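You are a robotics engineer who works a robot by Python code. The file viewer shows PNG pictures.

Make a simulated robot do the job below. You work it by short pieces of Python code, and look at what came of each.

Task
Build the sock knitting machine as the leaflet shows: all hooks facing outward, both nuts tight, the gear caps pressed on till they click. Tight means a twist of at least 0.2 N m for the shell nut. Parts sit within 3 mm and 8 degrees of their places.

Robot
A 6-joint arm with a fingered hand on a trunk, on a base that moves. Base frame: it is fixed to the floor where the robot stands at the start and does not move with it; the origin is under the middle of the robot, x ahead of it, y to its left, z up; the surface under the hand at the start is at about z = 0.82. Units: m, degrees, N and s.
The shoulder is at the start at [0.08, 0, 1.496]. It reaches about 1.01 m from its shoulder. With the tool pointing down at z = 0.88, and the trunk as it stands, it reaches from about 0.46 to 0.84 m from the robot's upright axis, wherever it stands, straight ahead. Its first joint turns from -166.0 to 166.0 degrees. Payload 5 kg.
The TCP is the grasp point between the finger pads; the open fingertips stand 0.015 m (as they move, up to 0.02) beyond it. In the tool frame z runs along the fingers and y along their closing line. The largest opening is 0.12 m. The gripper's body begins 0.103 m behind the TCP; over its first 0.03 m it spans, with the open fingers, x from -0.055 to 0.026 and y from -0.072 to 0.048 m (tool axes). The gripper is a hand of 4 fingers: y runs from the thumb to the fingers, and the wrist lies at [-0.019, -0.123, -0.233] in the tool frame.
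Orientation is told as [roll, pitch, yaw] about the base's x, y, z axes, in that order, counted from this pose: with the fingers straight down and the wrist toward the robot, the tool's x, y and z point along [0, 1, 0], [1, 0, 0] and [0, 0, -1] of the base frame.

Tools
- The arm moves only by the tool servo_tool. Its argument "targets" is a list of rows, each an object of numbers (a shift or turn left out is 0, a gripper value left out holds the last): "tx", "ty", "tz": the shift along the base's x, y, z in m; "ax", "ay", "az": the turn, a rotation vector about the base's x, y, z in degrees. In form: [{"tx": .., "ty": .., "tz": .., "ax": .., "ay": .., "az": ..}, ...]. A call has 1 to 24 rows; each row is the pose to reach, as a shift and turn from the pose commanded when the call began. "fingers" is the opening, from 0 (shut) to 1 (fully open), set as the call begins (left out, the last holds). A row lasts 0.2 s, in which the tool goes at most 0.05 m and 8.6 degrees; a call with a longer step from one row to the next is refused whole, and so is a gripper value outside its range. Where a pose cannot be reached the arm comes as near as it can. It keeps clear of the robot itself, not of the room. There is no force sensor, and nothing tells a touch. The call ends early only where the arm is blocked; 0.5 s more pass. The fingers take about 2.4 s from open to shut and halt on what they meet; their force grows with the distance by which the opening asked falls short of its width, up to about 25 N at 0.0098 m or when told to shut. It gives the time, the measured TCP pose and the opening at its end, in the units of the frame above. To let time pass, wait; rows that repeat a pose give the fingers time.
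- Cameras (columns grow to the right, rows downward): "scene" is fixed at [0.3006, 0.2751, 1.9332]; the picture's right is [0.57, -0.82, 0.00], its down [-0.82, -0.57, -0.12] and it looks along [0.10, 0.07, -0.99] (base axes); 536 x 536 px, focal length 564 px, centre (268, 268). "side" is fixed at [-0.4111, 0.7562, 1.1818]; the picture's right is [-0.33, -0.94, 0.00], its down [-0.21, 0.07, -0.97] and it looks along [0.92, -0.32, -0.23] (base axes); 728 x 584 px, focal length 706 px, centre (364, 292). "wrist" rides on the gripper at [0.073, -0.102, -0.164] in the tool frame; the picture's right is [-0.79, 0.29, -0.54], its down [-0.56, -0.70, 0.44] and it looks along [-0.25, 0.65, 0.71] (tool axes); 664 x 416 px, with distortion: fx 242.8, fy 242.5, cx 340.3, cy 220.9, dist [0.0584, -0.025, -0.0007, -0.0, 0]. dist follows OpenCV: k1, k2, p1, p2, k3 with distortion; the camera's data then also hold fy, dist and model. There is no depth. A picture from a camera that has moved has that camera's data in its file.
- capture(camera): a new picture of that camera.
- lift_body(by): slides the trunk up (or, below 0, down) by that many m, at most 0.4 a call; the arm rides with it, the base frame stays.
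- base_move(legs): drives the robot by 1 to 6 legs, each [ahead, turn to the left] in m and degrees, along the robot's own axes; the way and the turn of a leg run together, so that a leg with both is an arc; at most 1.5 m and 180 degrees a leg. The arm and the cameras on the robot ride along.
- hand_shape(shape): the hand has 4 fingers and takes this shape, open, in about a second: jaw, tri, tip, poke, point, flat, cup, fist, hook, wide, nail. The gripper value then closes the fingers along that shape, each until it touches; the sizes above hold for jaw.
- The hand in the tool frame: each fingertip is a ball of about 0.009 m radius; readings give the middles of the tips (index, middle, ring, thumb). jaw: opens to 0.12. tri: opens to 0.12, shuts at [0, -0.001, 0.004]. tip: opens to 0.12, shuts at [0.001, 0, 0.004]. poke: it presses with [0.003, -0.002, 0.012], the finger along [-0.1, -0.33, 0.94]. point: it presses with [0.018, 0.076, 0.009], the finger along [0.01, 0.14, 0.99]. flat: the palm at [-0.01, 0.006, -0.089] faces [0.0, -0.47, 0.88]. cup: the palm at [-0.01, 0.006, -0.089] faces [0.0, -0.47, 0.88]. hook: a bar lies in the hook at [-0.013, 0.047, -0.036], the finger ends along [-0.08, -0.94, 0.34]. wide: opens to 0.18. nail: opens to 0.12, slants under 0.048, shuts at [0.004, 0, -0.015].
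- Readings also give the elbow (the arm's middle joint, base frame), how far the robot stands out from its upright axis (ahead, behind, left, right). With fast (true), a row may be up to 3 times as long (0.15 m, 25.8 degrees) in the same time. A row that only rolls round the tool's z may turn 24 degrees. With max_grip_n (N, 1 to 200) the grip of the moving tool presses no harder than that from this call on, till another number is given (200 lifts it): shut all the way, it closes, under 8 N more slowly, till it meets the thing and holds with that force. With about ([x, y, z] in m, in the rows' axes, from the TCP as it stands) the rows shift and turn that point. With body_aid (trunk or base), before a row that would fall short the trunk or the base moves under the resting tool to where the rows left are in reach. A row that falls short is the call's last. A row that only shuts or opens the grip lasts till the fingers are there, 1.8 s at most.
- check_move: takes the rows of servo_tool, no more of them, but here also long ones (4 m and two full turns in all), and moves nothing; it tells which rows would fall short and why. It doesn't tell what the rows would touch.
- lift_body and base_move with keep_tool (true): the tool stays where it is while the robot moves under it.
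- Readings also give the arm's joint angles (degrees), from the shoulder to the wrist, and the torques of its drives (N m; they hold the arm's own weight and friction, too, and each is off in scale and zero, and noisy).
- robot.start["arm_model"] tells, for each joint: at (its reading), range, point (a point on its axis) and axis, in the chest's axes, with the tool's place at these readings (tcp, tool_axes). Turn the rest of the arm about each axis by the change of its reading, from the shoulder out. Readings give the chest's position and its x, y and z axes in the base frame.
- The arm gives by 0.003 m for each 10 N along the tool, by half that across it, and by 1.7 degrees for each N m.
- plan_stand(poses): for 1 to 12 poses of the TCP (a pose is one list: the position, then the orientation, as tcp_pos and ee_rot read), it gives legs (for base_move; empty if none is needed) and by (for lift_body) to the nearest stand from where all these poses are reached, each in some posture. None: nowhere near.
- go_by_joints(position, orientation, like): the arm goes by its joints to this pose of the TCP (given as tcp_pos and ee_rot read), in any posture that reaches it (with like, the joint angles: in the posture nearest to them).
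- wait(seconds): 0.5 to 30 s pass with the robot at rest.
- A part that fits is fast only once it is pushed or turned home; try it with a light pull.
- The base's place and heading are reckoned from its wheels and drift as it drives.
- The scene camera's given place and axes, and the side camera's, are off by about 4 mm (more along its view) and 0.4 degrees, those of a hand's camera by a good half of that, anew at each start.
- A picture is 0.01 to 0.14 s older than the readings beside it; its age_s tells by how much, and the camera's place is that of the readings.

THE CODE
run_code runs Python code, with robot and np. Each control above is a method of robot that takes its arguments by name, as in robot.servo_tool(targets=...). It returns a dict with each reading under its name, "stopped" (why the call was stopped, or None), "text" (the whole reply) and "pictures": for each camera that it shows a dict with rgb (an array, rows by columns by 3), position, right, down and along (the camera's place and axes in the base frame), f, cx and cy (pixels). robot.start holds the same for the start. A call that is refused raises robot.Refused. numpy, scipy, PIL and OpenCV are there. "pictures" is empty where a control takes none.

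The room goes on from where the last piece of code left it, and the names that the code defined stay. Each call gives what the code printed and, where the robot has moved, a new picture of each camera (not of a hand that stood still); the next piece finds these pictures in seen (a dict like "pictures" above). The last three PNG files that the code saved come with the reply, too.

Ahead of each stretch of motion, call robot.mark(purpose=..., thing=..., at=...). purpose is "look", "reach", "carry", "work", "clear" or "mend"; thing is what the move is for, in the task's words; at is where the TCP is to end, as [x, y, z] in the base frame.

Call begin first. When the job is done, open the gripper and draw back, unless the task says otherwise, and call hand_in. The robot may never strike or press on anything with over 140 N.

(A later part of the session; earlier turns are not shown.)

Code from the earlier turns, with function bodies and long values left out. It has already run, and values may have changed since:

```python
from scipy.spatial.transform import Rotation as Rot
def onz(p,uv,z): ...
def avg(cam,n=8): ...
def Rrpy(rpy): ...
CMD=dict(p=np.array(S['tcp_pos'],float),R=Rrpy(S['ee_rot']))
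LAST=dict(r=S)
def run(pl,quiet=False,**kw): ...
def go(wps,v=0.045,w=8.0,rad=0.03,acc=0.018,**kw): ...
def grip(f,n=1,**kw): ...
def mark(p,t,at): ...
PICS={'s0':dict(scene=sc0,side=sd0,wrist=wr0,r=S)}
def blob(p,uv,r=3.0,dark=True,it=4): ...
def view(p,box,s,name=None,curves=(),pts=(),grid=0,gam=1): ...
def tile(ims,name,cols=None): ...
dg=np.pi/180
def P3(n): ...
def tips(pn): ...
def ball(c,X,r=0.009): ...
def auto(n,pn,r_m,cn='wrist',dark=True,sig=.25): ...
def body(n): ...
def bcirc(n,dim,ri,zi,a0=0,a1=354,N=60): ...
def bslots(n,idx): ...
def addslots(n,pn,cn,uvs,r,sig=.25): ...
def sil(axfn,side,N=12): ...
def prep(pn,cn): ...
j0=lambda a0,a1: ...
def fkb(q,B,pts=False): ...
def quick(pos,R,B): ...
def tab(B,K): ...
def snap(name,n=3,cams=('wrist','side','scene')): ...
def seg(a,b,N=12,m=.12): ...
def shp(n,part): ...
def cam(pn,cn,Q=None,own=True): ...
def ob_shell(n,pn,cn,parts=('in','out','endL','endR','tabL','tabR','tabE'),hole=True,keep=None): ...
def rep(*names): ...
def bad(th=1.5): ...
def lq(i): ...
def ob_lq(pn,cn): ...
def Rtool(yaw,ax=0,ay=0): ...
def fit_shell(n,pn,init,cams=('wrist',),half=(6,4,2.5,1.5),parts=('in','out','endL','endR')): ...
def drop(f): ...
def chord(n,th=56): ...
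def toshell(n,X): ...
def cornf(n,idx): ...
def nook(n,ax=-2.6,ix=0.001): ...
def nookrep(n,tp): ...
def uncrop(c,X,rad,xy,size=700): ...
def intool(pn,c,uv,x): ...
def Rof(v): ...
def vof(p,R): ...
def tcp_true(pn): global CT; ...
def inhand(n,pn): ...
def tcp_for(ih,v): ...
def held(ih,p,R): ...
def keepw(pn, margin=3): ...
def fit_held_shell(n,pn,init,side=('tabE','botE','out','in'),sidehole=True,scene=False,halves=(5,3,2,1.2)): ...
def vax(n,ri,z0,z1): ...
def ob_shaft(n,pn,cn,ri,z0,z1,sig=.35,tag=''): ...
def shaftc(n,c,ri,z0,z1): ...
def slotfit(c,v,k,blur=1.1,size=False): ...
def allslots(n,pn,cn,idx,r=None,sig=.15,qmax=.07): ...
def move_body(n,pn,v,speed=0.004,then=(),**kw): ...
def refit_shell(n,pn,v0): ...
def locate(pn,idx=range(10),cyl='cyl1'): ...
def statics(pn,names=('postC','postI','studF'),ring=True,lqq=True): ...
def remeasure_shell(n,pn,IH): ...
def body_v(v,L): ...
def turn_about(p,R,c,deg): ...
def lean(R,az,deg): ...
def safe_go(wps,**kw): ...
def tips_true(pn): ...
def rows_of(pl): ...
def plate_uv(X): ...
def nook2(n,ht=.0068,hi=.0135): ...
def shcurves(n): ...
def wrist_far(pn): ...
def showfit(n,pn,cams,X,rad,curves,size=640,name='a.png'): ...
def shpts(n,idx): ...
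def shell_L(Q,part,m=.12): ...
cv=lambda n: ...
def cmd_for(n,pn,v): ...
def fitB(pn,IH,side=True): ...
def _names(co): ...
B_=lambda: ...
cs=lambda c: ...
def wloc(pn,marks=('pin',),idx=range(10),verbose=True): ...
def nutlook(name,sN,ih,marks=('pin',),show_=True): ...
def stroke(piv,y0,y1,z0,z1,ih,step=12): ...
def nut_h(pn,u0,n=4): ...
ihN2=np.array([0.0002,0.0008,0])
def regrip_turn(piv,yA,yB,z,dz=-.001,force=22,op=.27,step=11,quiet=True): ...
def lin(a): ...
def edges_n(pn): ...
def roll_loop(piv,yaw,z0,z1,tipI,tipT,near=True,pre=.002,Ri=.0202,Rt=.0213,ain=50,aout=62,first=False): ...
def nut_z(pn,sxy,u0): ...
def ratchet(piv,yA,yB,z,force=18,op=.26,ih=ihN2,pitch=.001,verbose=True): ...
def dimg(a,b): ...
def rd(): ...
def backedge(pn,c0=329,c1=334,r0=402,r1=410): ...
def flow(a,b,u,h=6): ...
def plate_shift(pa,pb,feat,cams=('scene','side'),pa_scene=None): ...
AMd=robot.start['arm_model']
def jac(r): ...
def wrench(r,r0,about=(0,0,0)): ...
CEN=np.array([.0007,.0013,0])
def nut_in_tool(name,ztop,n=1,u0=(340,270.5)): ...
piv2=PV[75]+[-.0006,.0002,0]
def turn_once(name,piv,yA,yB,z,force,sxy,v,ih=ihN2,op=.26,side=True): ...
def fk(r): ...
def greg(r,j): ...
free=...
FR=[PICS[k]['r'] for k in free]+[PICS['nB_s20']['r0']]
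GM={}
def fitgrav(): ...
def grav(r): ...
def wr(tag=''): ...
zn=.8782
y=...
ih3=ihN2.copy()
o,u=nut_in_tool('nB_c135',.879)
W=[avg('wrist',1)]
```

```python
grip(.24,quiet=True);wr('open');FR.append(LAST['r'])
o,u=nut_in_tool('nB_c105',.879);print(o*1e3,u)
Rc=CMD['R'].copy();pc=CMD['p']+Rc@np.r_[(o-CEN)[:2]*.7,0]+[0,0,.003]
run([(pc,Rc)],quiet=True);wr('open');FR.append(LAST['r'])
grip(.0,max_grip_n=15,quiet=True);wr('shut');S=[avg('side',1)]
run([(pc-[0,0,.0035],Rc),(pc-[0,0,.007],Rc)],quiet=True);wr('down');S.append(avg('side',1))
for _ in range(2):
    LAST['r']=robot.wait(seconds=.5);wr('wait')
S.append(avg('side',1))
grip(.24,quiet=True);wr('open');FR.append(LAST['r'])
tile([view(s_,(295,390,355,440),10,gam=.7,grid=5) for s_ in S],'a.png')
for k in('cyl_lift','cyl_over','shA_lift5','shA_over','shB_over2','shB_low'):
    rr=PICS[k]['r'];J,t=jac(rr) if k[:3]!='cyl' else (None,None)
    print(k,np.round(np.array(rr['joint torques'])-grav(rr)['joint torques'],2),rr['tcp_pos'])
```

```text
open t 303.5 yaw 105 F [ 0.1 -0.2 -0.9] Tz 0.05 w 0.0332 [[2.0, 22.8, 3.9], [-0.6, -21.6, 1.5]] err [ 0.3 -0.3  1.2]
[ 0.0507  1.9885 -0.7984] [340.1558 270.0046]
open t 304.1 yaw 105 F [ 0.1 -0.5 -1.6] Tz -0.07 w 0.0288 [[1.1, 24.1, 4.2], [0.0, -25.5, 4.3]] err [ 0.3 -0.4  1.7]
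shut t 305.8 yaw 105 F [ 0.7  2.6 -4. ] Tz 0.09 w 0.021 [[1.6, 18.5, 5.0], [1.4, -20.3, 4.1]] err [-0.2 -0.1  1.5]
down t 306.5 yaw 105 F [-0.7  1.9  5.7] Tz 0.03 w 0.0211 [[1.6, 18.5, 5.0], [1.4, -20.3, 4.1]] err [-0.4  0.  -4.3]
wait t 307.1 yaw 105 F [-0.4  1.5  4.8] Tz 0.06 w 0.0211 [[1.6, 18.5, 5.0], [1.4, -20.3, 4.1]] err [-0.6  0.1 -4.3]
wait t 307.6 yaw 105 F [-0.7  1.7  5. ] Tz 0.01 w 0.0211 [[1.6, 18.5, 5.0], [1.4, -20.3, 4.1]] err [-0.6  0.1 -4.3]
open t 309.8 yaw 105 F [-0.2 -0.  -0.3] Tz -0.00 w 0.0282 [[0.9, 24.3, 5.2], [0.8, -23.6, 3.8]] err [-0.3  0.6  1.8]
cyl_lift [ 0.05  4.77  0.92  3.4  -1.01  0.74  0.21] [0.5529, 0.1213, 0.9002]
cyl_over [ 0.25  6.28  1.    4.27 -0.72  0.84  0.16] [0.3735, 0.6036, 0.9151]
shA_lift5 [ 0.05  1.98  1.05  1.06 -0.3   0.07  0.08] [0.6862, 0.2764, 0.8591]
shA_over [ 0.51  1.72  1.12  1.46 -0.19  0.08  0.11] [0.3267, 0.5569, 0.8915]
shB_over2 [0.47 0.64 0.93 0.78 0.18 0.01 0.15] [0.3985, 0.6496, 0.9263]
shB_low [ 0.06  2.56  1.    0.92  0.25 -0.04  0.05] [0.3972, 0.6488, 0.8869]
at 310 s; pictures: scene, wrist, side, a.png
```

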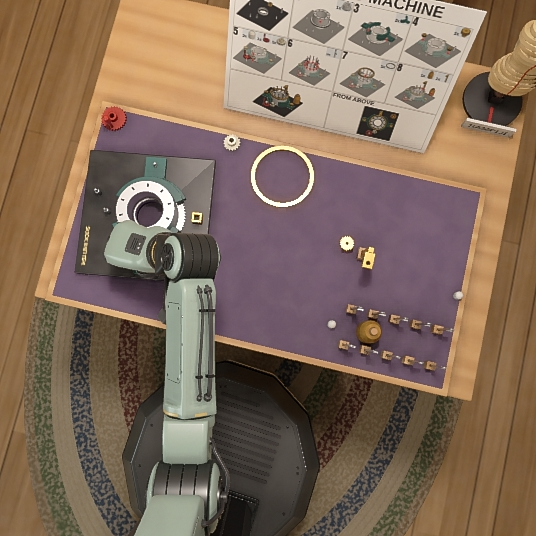

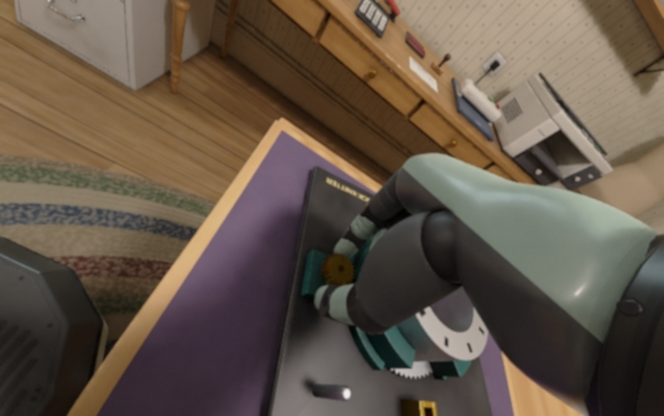

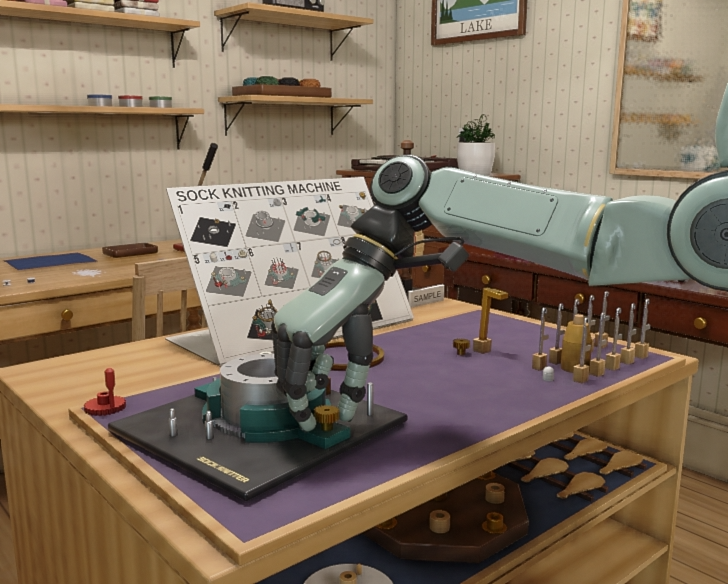

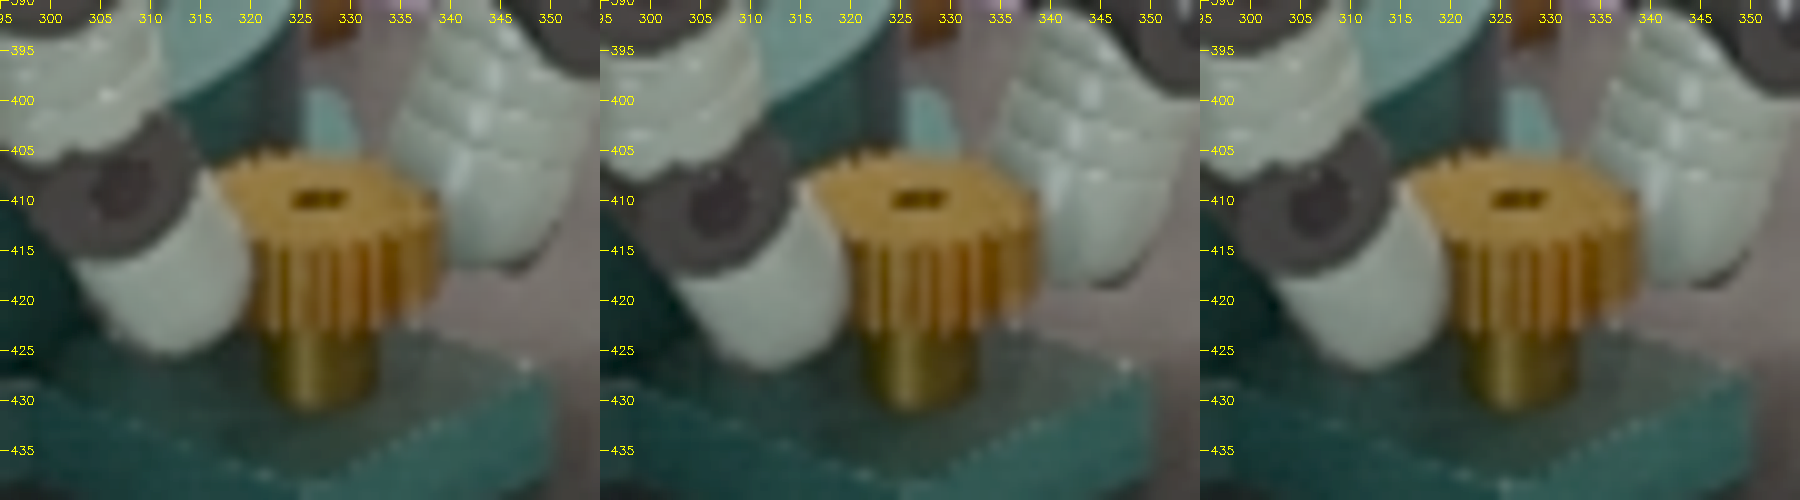

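```python
pivT=CMD['p']+CMD['R']@ihN2
mark('reach','near nut',[*pivT[:2],.879])
go([(np.r_[CMD['p'][:2],.905],None,.015)],acc=.01)
r=robot.hand_shape(shape='tri');LAST['r']=r;print(np.round(r['fingertips'],4))
ihT=np.array([0,.002,0])
pT,RT=stroke(pivT,150,150,.897,.897,ihT)[-1]
go([(pT,RT)],fingers=.26,w=8)
if LAST['r']['grip_width']>.04: grip(.26)
print(np.round(LAST['r']['fingertips'],4))
snap('nB_tri0',1);pn='nB_tri0';prep(pn,'wrist')
tile([view(cam(pn,'wrist'),(290,220,390,320),8,gam=.6,grid=10),view(cam(pn,'side'),(280,360,380,450),8,gam=.7,grid=10)],'a.png')
```

```text
t 310.9 tcp [0.2785, 0.5539, 0.9031] [0.1, 0.0, 104.7] err mm [ 0.2  1.3 -1.9] deg [-0.03  0.1  -0.3 ] w 0.0282 stop None
   q [-17.2, 3.5, 0.0, 99.7, 34.5, -89.1, -66.3] tq [-0.22, 13.24, 1.03, 9.65, 1.38, 0.22, 0.14] chest [-0.0791, 0.1857, 1.5003]
[[ 0.0118  0.0661  0.0048]
 [-0.0125  0.0621  0.0056]
 [-0.0332 -0.0079 -0.0655]
 [-0.0003 -0.0686  0.0032]]
t 314.3 tcp [0.2792, 0.5523, 0.8952] [0.2, 0.2, 150.1] err mm [-0.4 -0.1 -1.8] deg [-0.27 -0.07  0.1 ] w 0.0333 stop None
   q [-19.4, 17.0, 0.0, 80.5, 35.8, -110.0, -104.3] tq [-0.58, 18.07, 0.7, 9.31, 1.25, -0.36, 0.2] chest [-0.0793, 0.1855, 1.5003]
[[ 0.0104  0.0241  0.0047]
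 [-0.0112  0.0221  0.0039]
 [-0.0323 -0.0079 -0.066 ]
 [-0.0004 -0.0253  0.0033]]
at 314 s; pictures: scene, wrist, side, a.png
```

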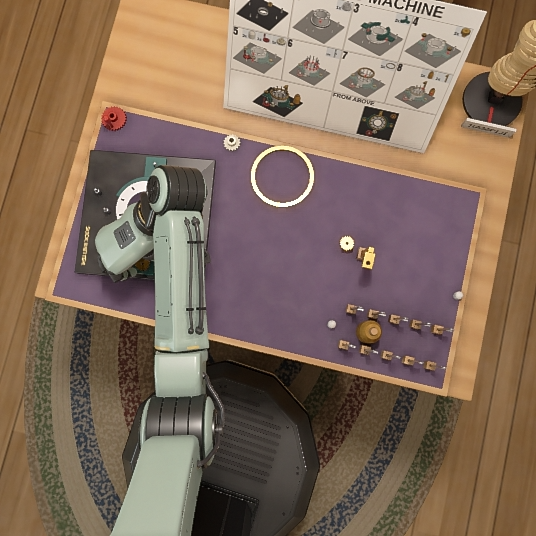

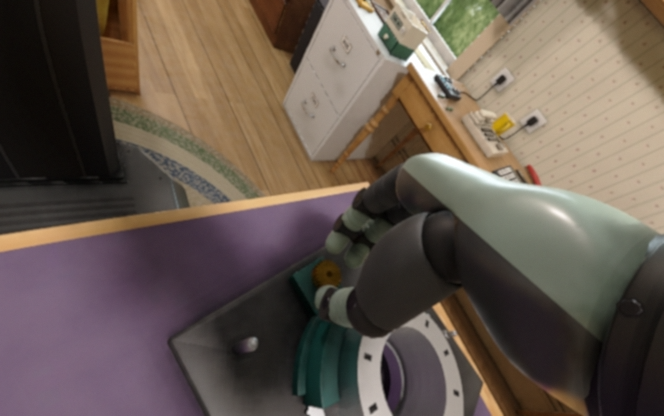

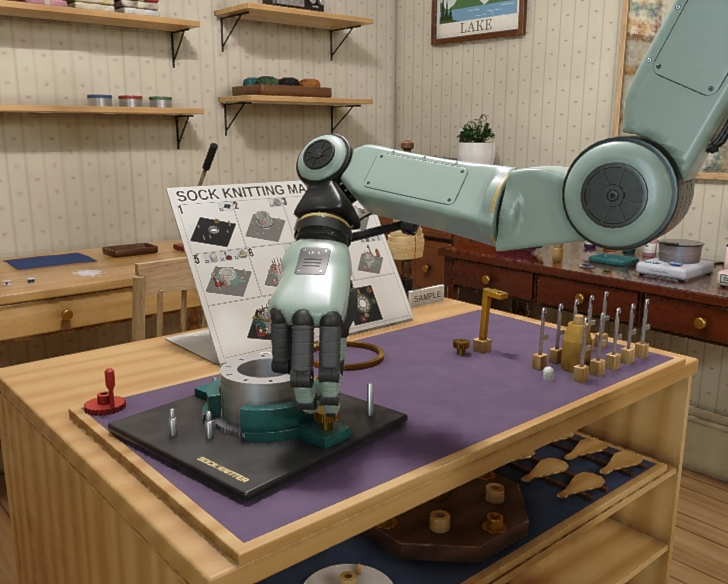

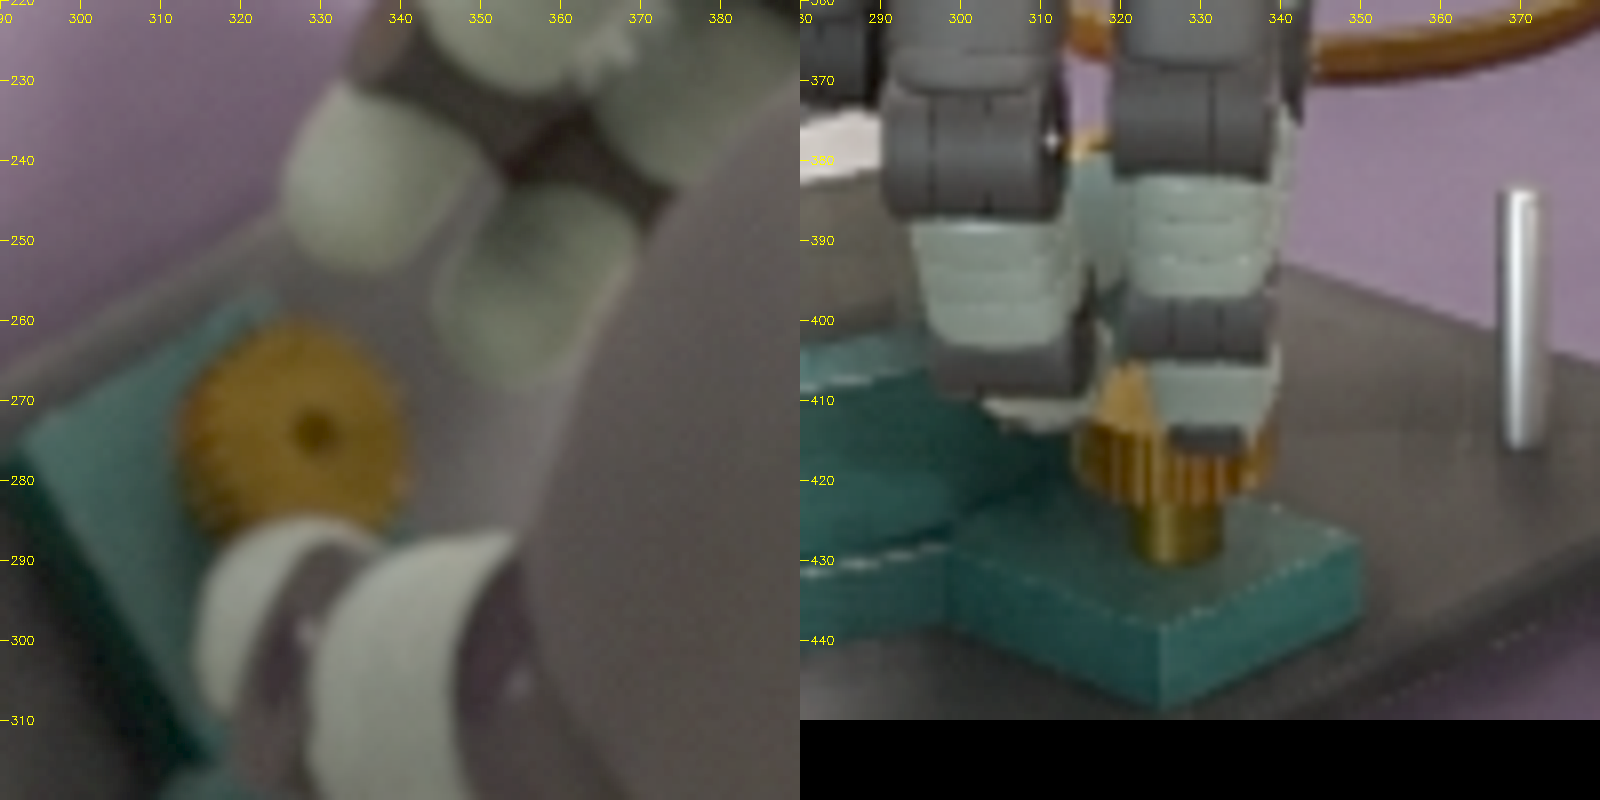

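```python
c=cam(pn,'wrist');p,R=tcp_true(pn);u=blob(c,np.array([329.2,273.8]),4.5);o=(onz(c,u,p[2]+(.879-.896))-p)@R;print(u,o*1e3)
CENT=np.array([.0003,.0028,0]);pc=CMD['p']+CMD['R']@np.r_[(o-CENT)[:2],0];pc[2]=.879
go([(pc,None,.008)],acc=.006);wr('open');FR.append(LAST['r'])
o,u=nut_in_tool('nB_tri1',.879);print(o*1e3,u)
ihT=np.array([-.0003,.0015,0]);pivT=CMD['p']+CMD['R']@ihT
mark('work','near nut',[*pivT[:2],.879])
grip(0,max_grip_n=200,quiet=True);wr('shut');print(np.round(LAST['r']['fingertips'],4)[1]);W=[avg('wrist',1)];y=150
for y2 in(128,106):
    run(stroke(pivT,y,y2,.879,.879,ihT,8),quiet=True);y=y2;F,T=wr();print(np.round(LAST['r']['fingertips'],4)[1]);W.append(avg('wrist',1))
    if np.hypot(*F[:2])>12: break
LAST['r']=robot.wait(seconds=.5);wr('wait')
grip(.26,quiet=True);wr('open');FR.append(LAST['r'])
PICS['nB_t3']={'r':LAST['r'],'side':avg('side',3)}
tile([view(w_,(305,225,385,305),7,gam=.6,grid=10) for w_ in W]+[view(PICS[k]['side'],(310,402,344,426),16,gam=.7,grid=2) for k in('nB_t1','nB_t3')],'a.png',3)
```

```text
[329.6575 274.2512] [ 0.3324  3.589  16.989 ]
t 315.2 tcp [0.2791, 0.5543, 0.8784] [0.3, 0.2, 150.0] err mm [ 0.2  1.6 -0.6] deg [-0.36 -0.02 -0.  ] w 0.0327 stop None
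   q [-19.5, 16.9, 0.0, 77.8, 35.3, -107.6, -105.8] tq [-0.04, 17.06, 0.79, 9.44, 1.21, -0.5, 0.21] chest [-0.0791, 0.1856, 1.5003]
open t 315.2 yaw 150 F [ 0.4 -0.4 -0.7] Tz -0.04 w 0.0327 [[10.4, 24.1, 4.7], [0.2, -25.9, 3.7]] err [-1.5  0.6  0.6]
[ 0.3538  2.2198 -0.0075] [339.4435 269.8701]
shut t 316.7 yaw 150 F [ 0.5 -0.2 -1.5] Tz 0.02 w 0.0179 [[12.4, 15.7, 4.4], [0.6, -18.2, 3.1]] err [-1.5  0.5  0.8]
[-0.0128  0.0163  0.004 ]
 t 317.8 yaw 128 F [-2.1  2.2 -1.4] Tz -0.14 w 0.0154 [[13.0, 14.8, 3.6], [-4.3, -17.6, 2.2]] err [ 0.1  1.  -0.1]
[-0.0128  0.0163  0.004 ]
 t 319.0 yaw 106 F [ 0.3  3.1 -2.1] Tz -0.20 w 0.0155 [[13.0, 14.8, 3.6], [-1.8, -17.4, 2.4]] err [-0.4  0.8 -0.1]
[-0.0122  0.0139  0.0044]
wait t 319.5 yaw 106 F [ 0.2  3.1 -1.7] Tz -0.25 w 0.0154 [[13.0, 14.8, 3.6], [-1.8, -17.4, 2.4]] err [-0.6  0.9 -0.1]
open t 321.1 yaw 106 F [ 0.  -0.3 -1.3] Tz 0.01 w 0.0332 [[10.7, 23.8, 5.0], [-1.1, -26.5, 3.3]] err [-0.1  0.9 -0.2]
at 321 s; pictures: scene, wrist, side, a.png
```

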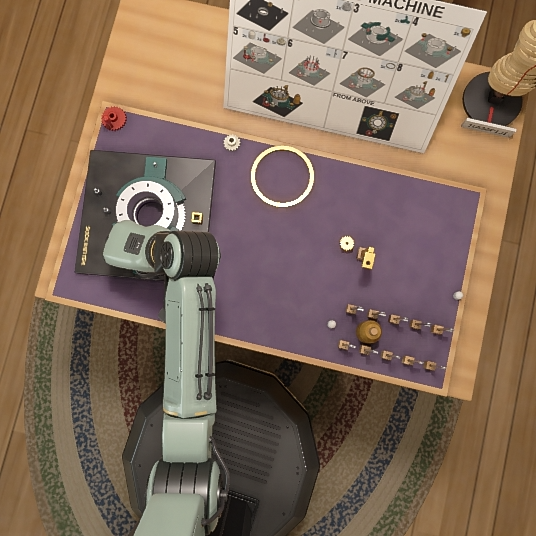

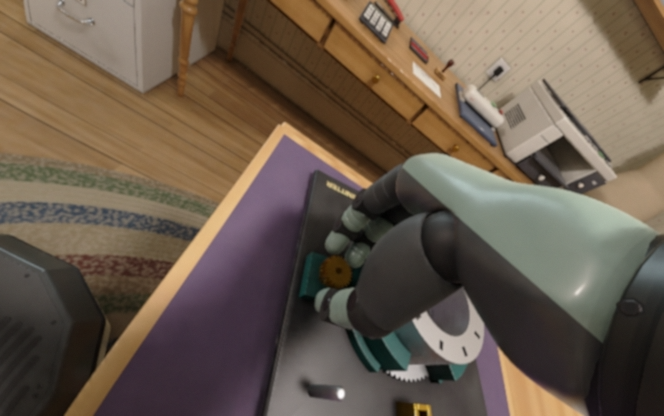

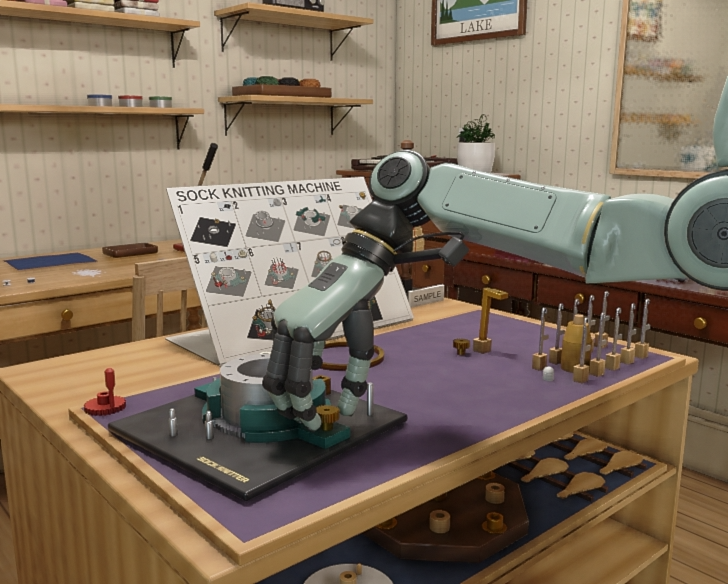

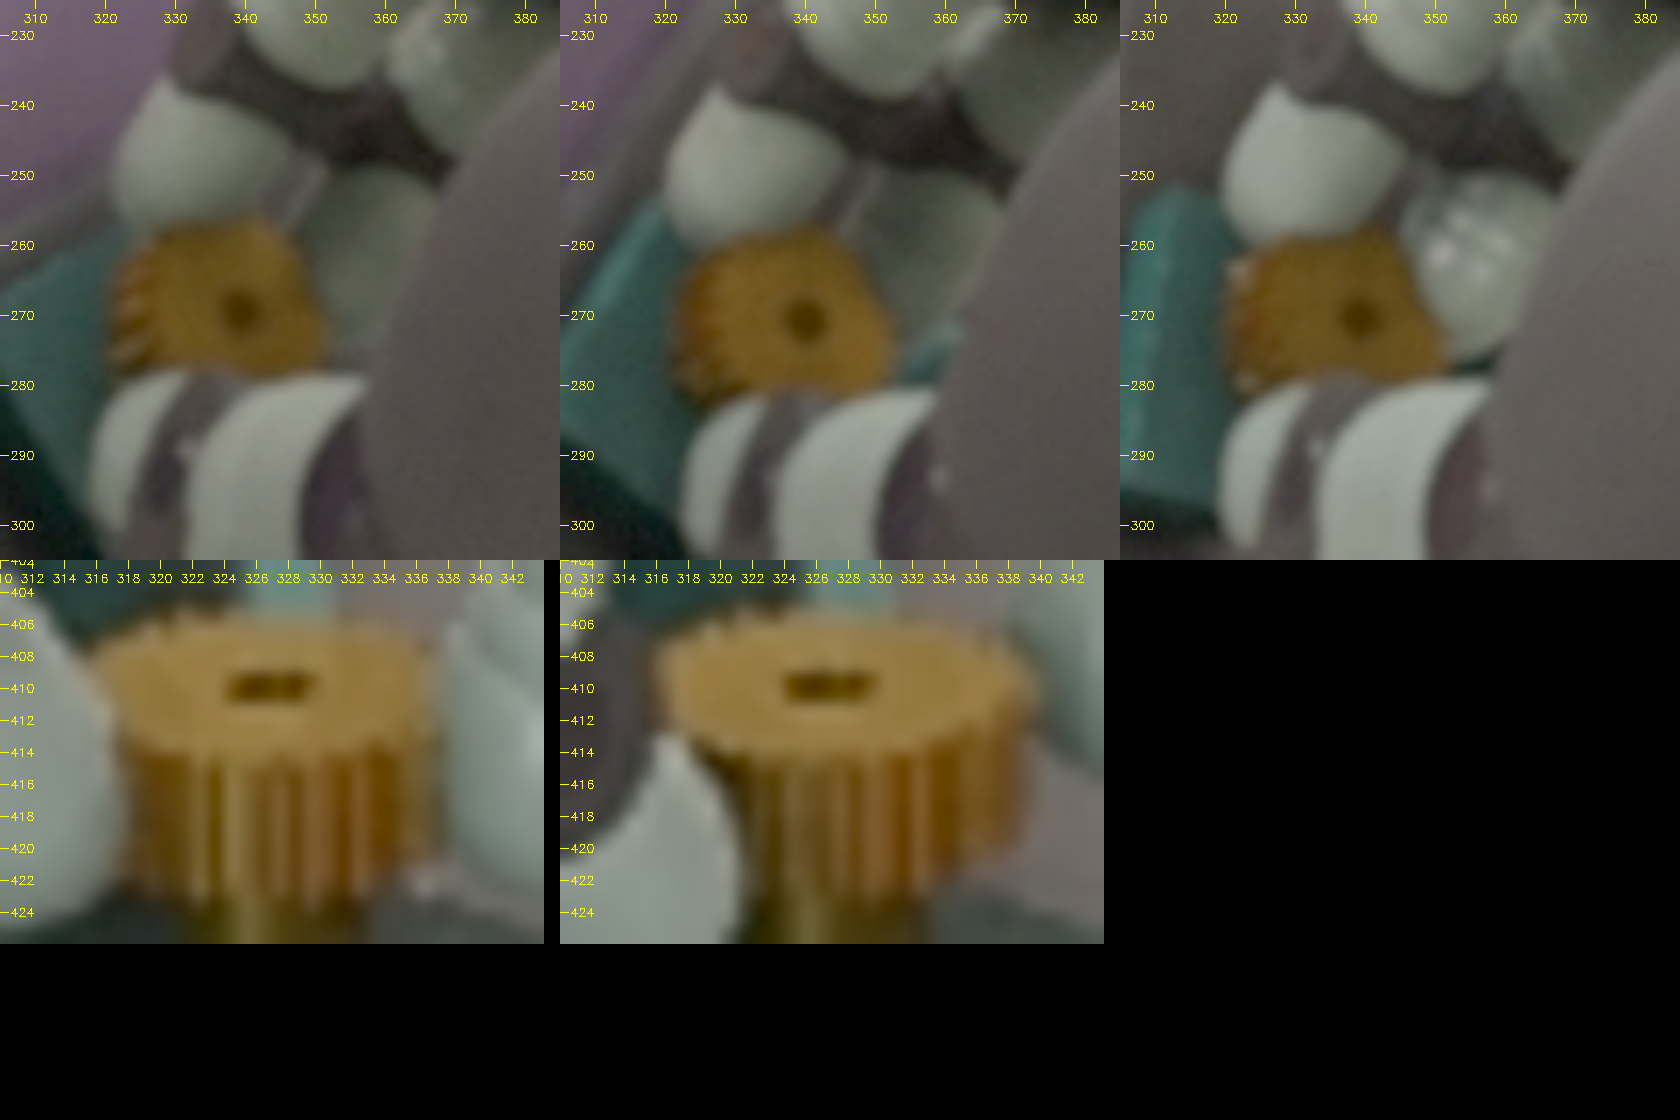

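```python
for k in('nB_s17','nB_open','nB_s20','nB_t1','nB_t2','nB_t3'):
    a=PICS[k]['side']['rgb'].astype(float);v=a[416:421,320:338].mean((0,2));print(k,np.round(v).astype(int))
for k in('nB_open','nB_s20','nB_t1','nB_t2','nB_t3'):
    a=PICS[k]['side']['rgb'].astype(float);print(k,'back',np.round(a[405,317:326,0]).astype(int),'front',np.round(a[414,321:333].mean(1)).astype(int),'bot',np.round(a[422,333:339,2]).astype(int))
```

```text
nB_s17 [28 44 50 39 67 63 38 51 52 52 36 33 47 35 36 45 48 42]
nB_open [28 38 57 36 64 57 42 56 38 54 47 34 50 36 33 45 53 46]
nB_s20 [28 39 59 36 66 59 41 56 40 56 50 34 54 36 33 46 50 48]
nB_t1 [32 40 57 37 73 59 42 56 38 57 49 35 52 36 35 48 51 48]
nB_t2 [29 38 58 36 67 58 43 57 40 59 52 34 55 38 34 47 49 46]
nB_t3 [75 32 34 28 50 44 40 54 39 57 50 35 55 37 34 48 50 47]
nB_open back [ 27  33  49  51  78  71  74 113 105] front [45 69 62 73 75 69 60 59 73 53 46 52] bot [23 28 33 44 58 67]
nB_s20 back [ 26  33  48  51  79  69  68 101 102] front [47 69 61 74 73 67 61 60 73 57 46 55] bot [29 34 38 47 59 66]
nB_t1 back [24 31 46 49 81 71 67 92 95] front [48 74 62 74 76 71 59 65 73 55 51 51] bot [22 28 48 80 67 67]
nB_t2 back [18 26 41 42 72 66 60 85 89] front [45 65 58 75 70 67 62 63 71 57 52 61] bot [22 25 45 68 55 58]
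nB_t3 back [ 22  31  47  50  80  71  65  94 101] front [33 57 57 58 68 62 58 58 70 54 45 55] bot [26 32 44 45 53 60]
at 321 s; pictures: none, as the robot has not moved
```

```python
def wait_read(n):
    o=[]
    for _ in range(n):
        LAST['r']=robot.wait(seconds=.5);o.append(wr('  wait')[1])
    return o
run(stroke(pivT,106,158,.879,.8785,ihT,17),quiet=True);wr('open');FR.append(LAST['r'])
grip(0,max_grip_n=200,quiet=True);wr('shut')
run(stroke(pivT,158,134,.8785,.8785,ihT,8),quiet=True);F,T=wr();T1=[T]+wait_read(1)
rows=[stroke(pivT,134,yy,.8785,.8785,ihT+[0,d,0])[-1] for yy,d in((127,.003),(119,.006),(111,.007),(104,.007))]
run(rows,quiet=True);F,T=wr('lean');print(np.round(LAST['r']['fingertips'],4)[1]);T2=[T]+wait_read(2);W=[avg('wrist',1)]
print(np.mean(T1),np.mean(T2))
run([stroke(pivT,104,104,.8785,.8785,ihT)[-1]]*2,quiet=True,fingers=.26);wr('open')
PICS['nB_t4']={'r':LAST['r'],'side':avg('side',3)}
for k in('nB_t3','nB_t4'):
    a=PICS[k]['side']['rgb'].astype(float);v=a[416:421,320:338].mean((0,2));print(k,np.round(v).astype(int))
tile([view(w_,(305,225,385,305),7,gam=.6,grid=10) for w_ in W]+[view(PICS[k]['side'],(310,402,344,426),16,gam=.7,grid=2) for k in('nB_t3','nB_t4')],'a.png',3)
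```

```text
open t 322.3 yaw 158 F [0.3 0.3 0.1] Tz -0.04 w 0.0332 [[10.7, 23.8, 5.0], [-1.1, -26.5, 3.3]] err [-0.2  0.7 -0.2]
shut t 323.8 yaw 158 F [ 0.2 -0.3 -2.1] Tz -0.02 w 0.0201 [[11.2, 17.5, 3.9], [0.4, -18.3, 2.8]] err [-0.1  1.   0. ]
 t 324.9 yaw 134 F [-1.8  1.  -2.6] Tz -0.14 w 0.0185 [[11.9, 16.2, 3.9], [-5.3, -17.0, 1.9]] err [ 1.8 -0.4  1.2]
  wait t 325.4 yaw 134 F [-1.6  1.8 -1.7] Tz -0.17 w 0.0165 [[11.5, 17.7, 5.2], [-4.4, -16.6, 1.8]] err [ 1.4 -0.6  1. ]
lean t 326.7 yaw 104 F [ 0.2 -6.7 -0.6] Tz -0.27 w 0.0179 [[12.0, 19.6, 5.0], [4.9, -13.9, 2.2]] err [ 0.4  4.  -0.3]
[-0.0114  0.0186  0.004 ]
  wait t 327.2 yaw 104 F [-0.5 -7.3 -0.3] Tz -0.17 w 0.0178 [[11.4, 18.6, 4.4], [4.7, -14.9, 1.7]] err [ 0.6  4.1 -0.1]
  wait t 327.7 yaw 104 F [-1.6 -7.  -0.4] Tz -0.13 w 0.0186 [[10.0, 18.6, 4.2], [4.7, -14.9, 1.7]] err [ 0.9  4.1 -0.2]
-0.15581468201826226 -0.1923475255003703
open t 328.5 yaw 104 F [-0.4  2.9  0.6] Tz -0.10 w 0.024 [[11.6, 19.9, 4.6], [3.5, -19.1, 3.2]] err [ 1.4 -0.5  0.3]
nB_t3 [75 32 34 28 50 44 40 54 39 57 50 35 55 37 34 48 50 47]
nB_t4 [104 106 107  96  63  34  35  40  35  53  47  33  55  37  34  45  47  47]
at 329 s; pictures: scene, wrist, side, a.png
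```

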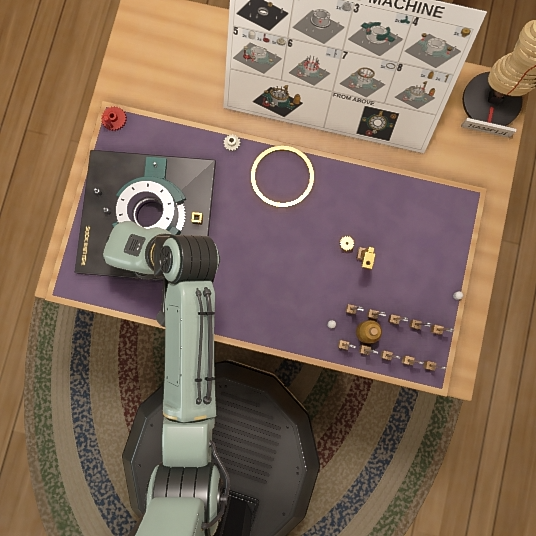

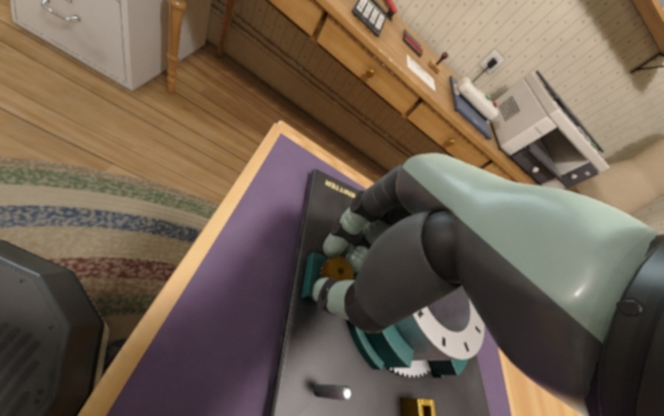

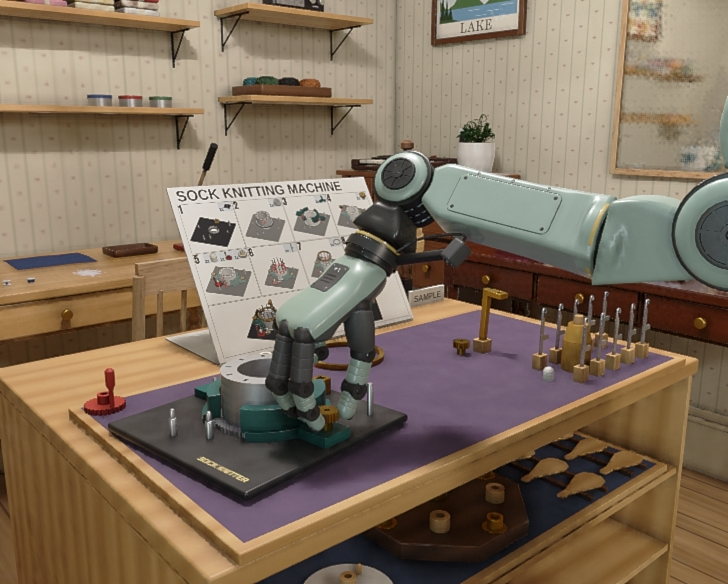

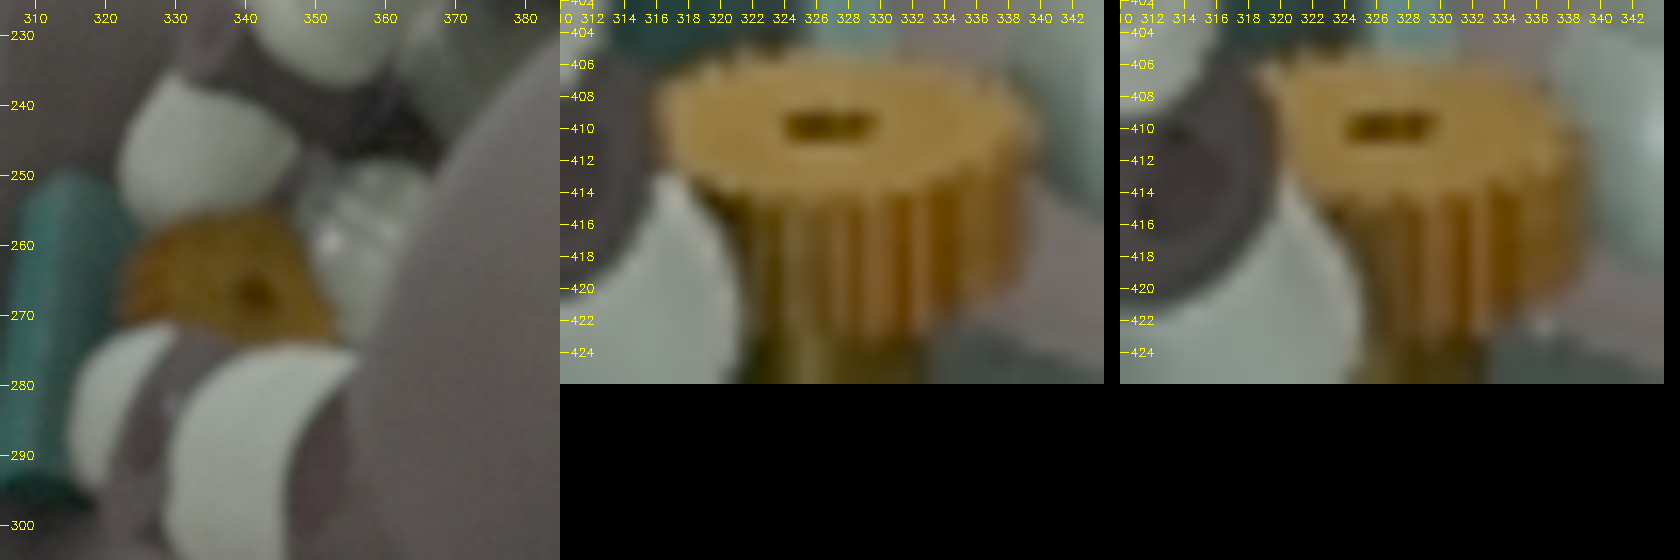

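```python
mark('work','near nut',[*pivT[:2],.892])
pc=stroke(pivT,104,104,.897,.897,ihT)[-1][0]
go([(pc,None,.012)],acc=.01,fingers=.26)
ihP=np.array([0,.002,0])
run(stroke(pivT,104,112,.897,.897,ihP)[-1:]+stroke(pivT,112,152,.897,.897,ihP,12),quiet=True,fingers=0,max_grip_n=200)
if LAST['r']['grip_width']>.003: grip(0,quiet=True)
wr('shut');Ft=np.array(LAST['r']['fingertips']);print(Ft*1e3);FR.append(LAST['r'])
def circum(P):
    P=np.array(P)[:,:2];c=np.linalg.solve(2*(P[1:]-P[0]),(P[1:]**2).sum(1)-(P[0]**2).sum());return c,np.linalg.norm(P[0]-c)
print(circum(Ft[[0,1,3]]))
snap('nB_top',2,('wrist','side'));pn='nB_top';prep(pn,'wrist')
tile([view(cam(pn,'wrist'),(300,230,380,310),9,gam=.6,grid=10),view(cam(pn,'side'),(290,370,370,450),9,gam=.7,grid=10)],'a.png')
```

```text
t 329.7 tcp [0.2772, 0.5521, 0.8954] [0.1, 0.0, 104.2] err mm [-0.6 -0.1 -1.6] deg [-0.02  0.1   0.2 ] w 0.0321 stop None
   q [-17.2, 2.9, 0.0, 99.0, 34.4, -87.7, -66.5] tq [-0.55, 13.37, 0.89, 9.97, 1.33, 0.44, 0.15] chest [-0.08, 0.1866, 1.502]
shut t 331.2 yaw 152 F [ 0.6  0.2 -0.1] Tz -0.06 w 0.0 [[11.5, 4.6, 4.1], [-0.3, -10.3, 3.8]] err [0.1 1.7 1.1]
[[ 11.5   4.6   4.1]
 [-12.    6.4   5.4]
 [-33.   -9.2 -66.5]
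 [ -0.3 -10.3   3.8]]
(array([-0.0005,  0.002 ]), np.float64(0.012297409819396206))
at 331 s; pictures: scene, wrist, side, a.png
```

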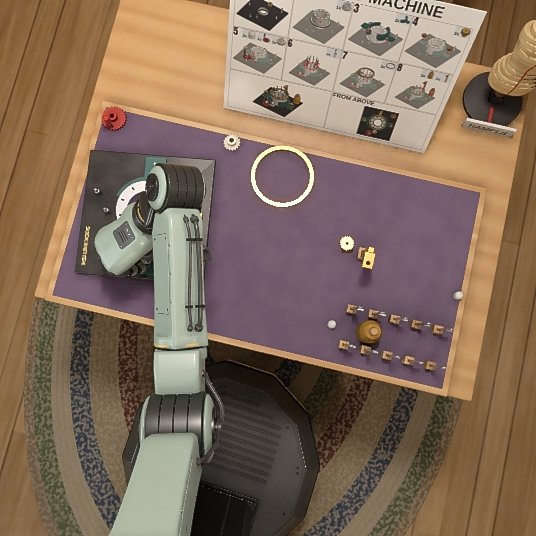

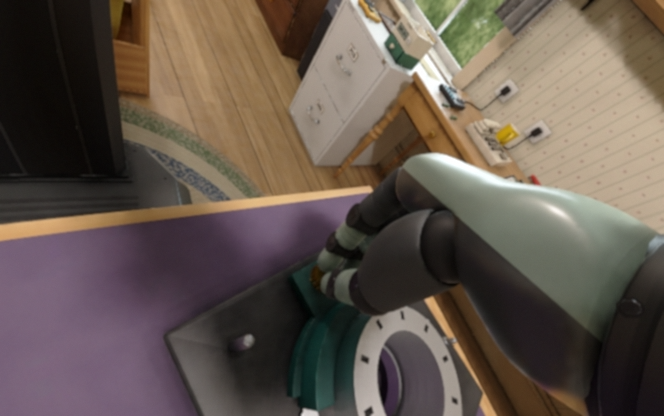

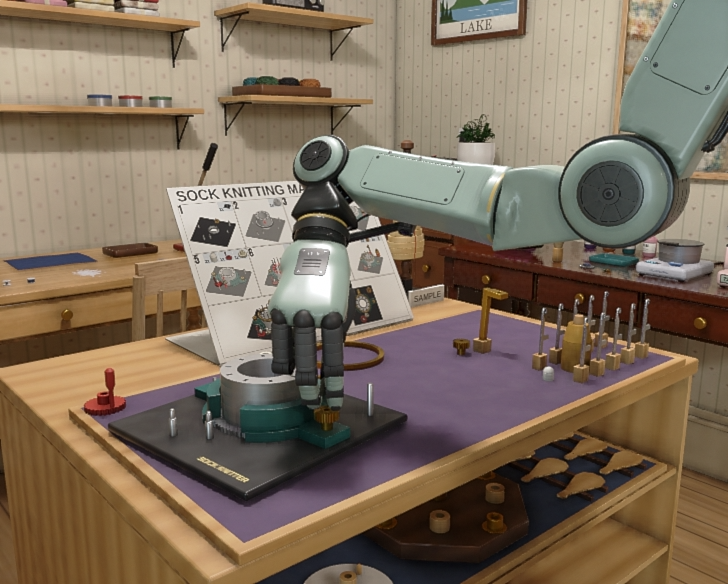

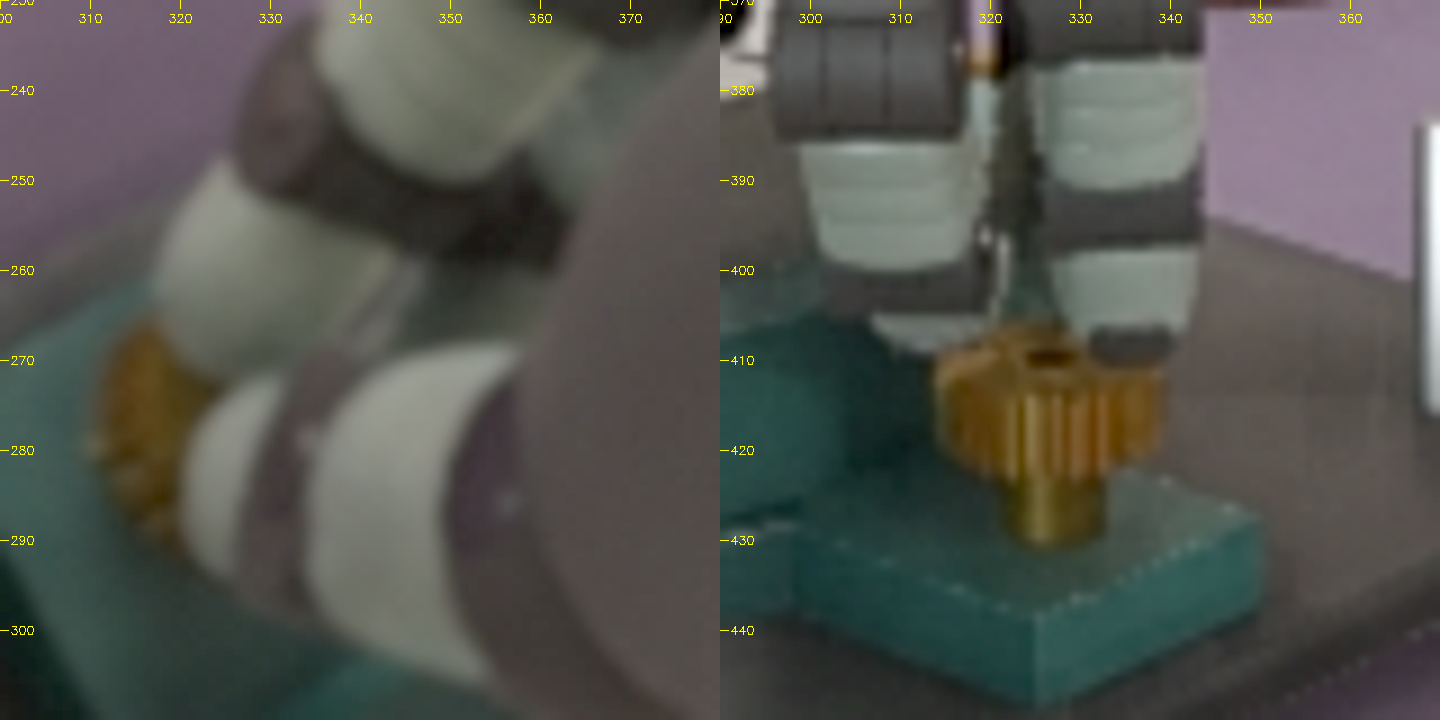

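```python
Rc=CMD['R'].copy();pc=CMD['p']+Rc@[.0012,0,0]
def pr(tag):
    F,T=wr(tag);print('   rpy',LAST['r']['ee_rot'],'mid',np.round(np.array(LAST['r']['fingertips'][1])*1e3,1));return F,T
run([(np.r_[pc[:2],z_],Rc) for z_ in(.8955,.893,.890,.886)],quiet=True);F,T=pr('886');S=[avg('side',1)];zc2=.886
while F[2]<33 and zc2>.873:
    zc2-=.006;run([(np.r_[pc[:2],zc2+.003],Rc),(np.r_[pc[:2],zc2],Rc)],quiet=True);F,T=pr('%.3f'%zc2);S.append(avg('side',1))
    if np.hypot(*F[:2])>10: break
tile([view(s_,(295,380,360,445),7,gam=.7,grid=10) for s_ in S],'a.png')
```

```text
886 t 332.5 yaw 152 F [-5.6  3.  21.8] Tz 0.18 w 0.0 [[12.2, 4.2, 5.0], [1.9, -2.7, 2.1]] err [ 0.7 -0.4 -7.6]
   rpy [0.1, -0.4, 152.0] mid [-11.4  -1.9   0.8]
0.880 t 334.3 yaw 152 F [-4.1  0.2 31.8] Tz 0.15 w 0.0 [[11.7, 2.7, 4.2], [0.8, -3.0, 0.9]] err [ -0.2   1.5 -12.6]
   rpy [0.0, -0.5, 152.1] mid [-13.6  -1.7   0.3]
0.874 t 335.2 yaw 152 F [-5.4 -0.6 45.5] Tz 0.21 w 0.0 [[11.7, 2.7, 4.2], [1.2, -3.6, 2.7]] err [ -0.1   1.3 -18.5]
   rpy [0.0, -0.7, 152.2] mid [-11.8  -3.    0.9]
at 335 s; pictures: scene, wrist, side, a.png
```

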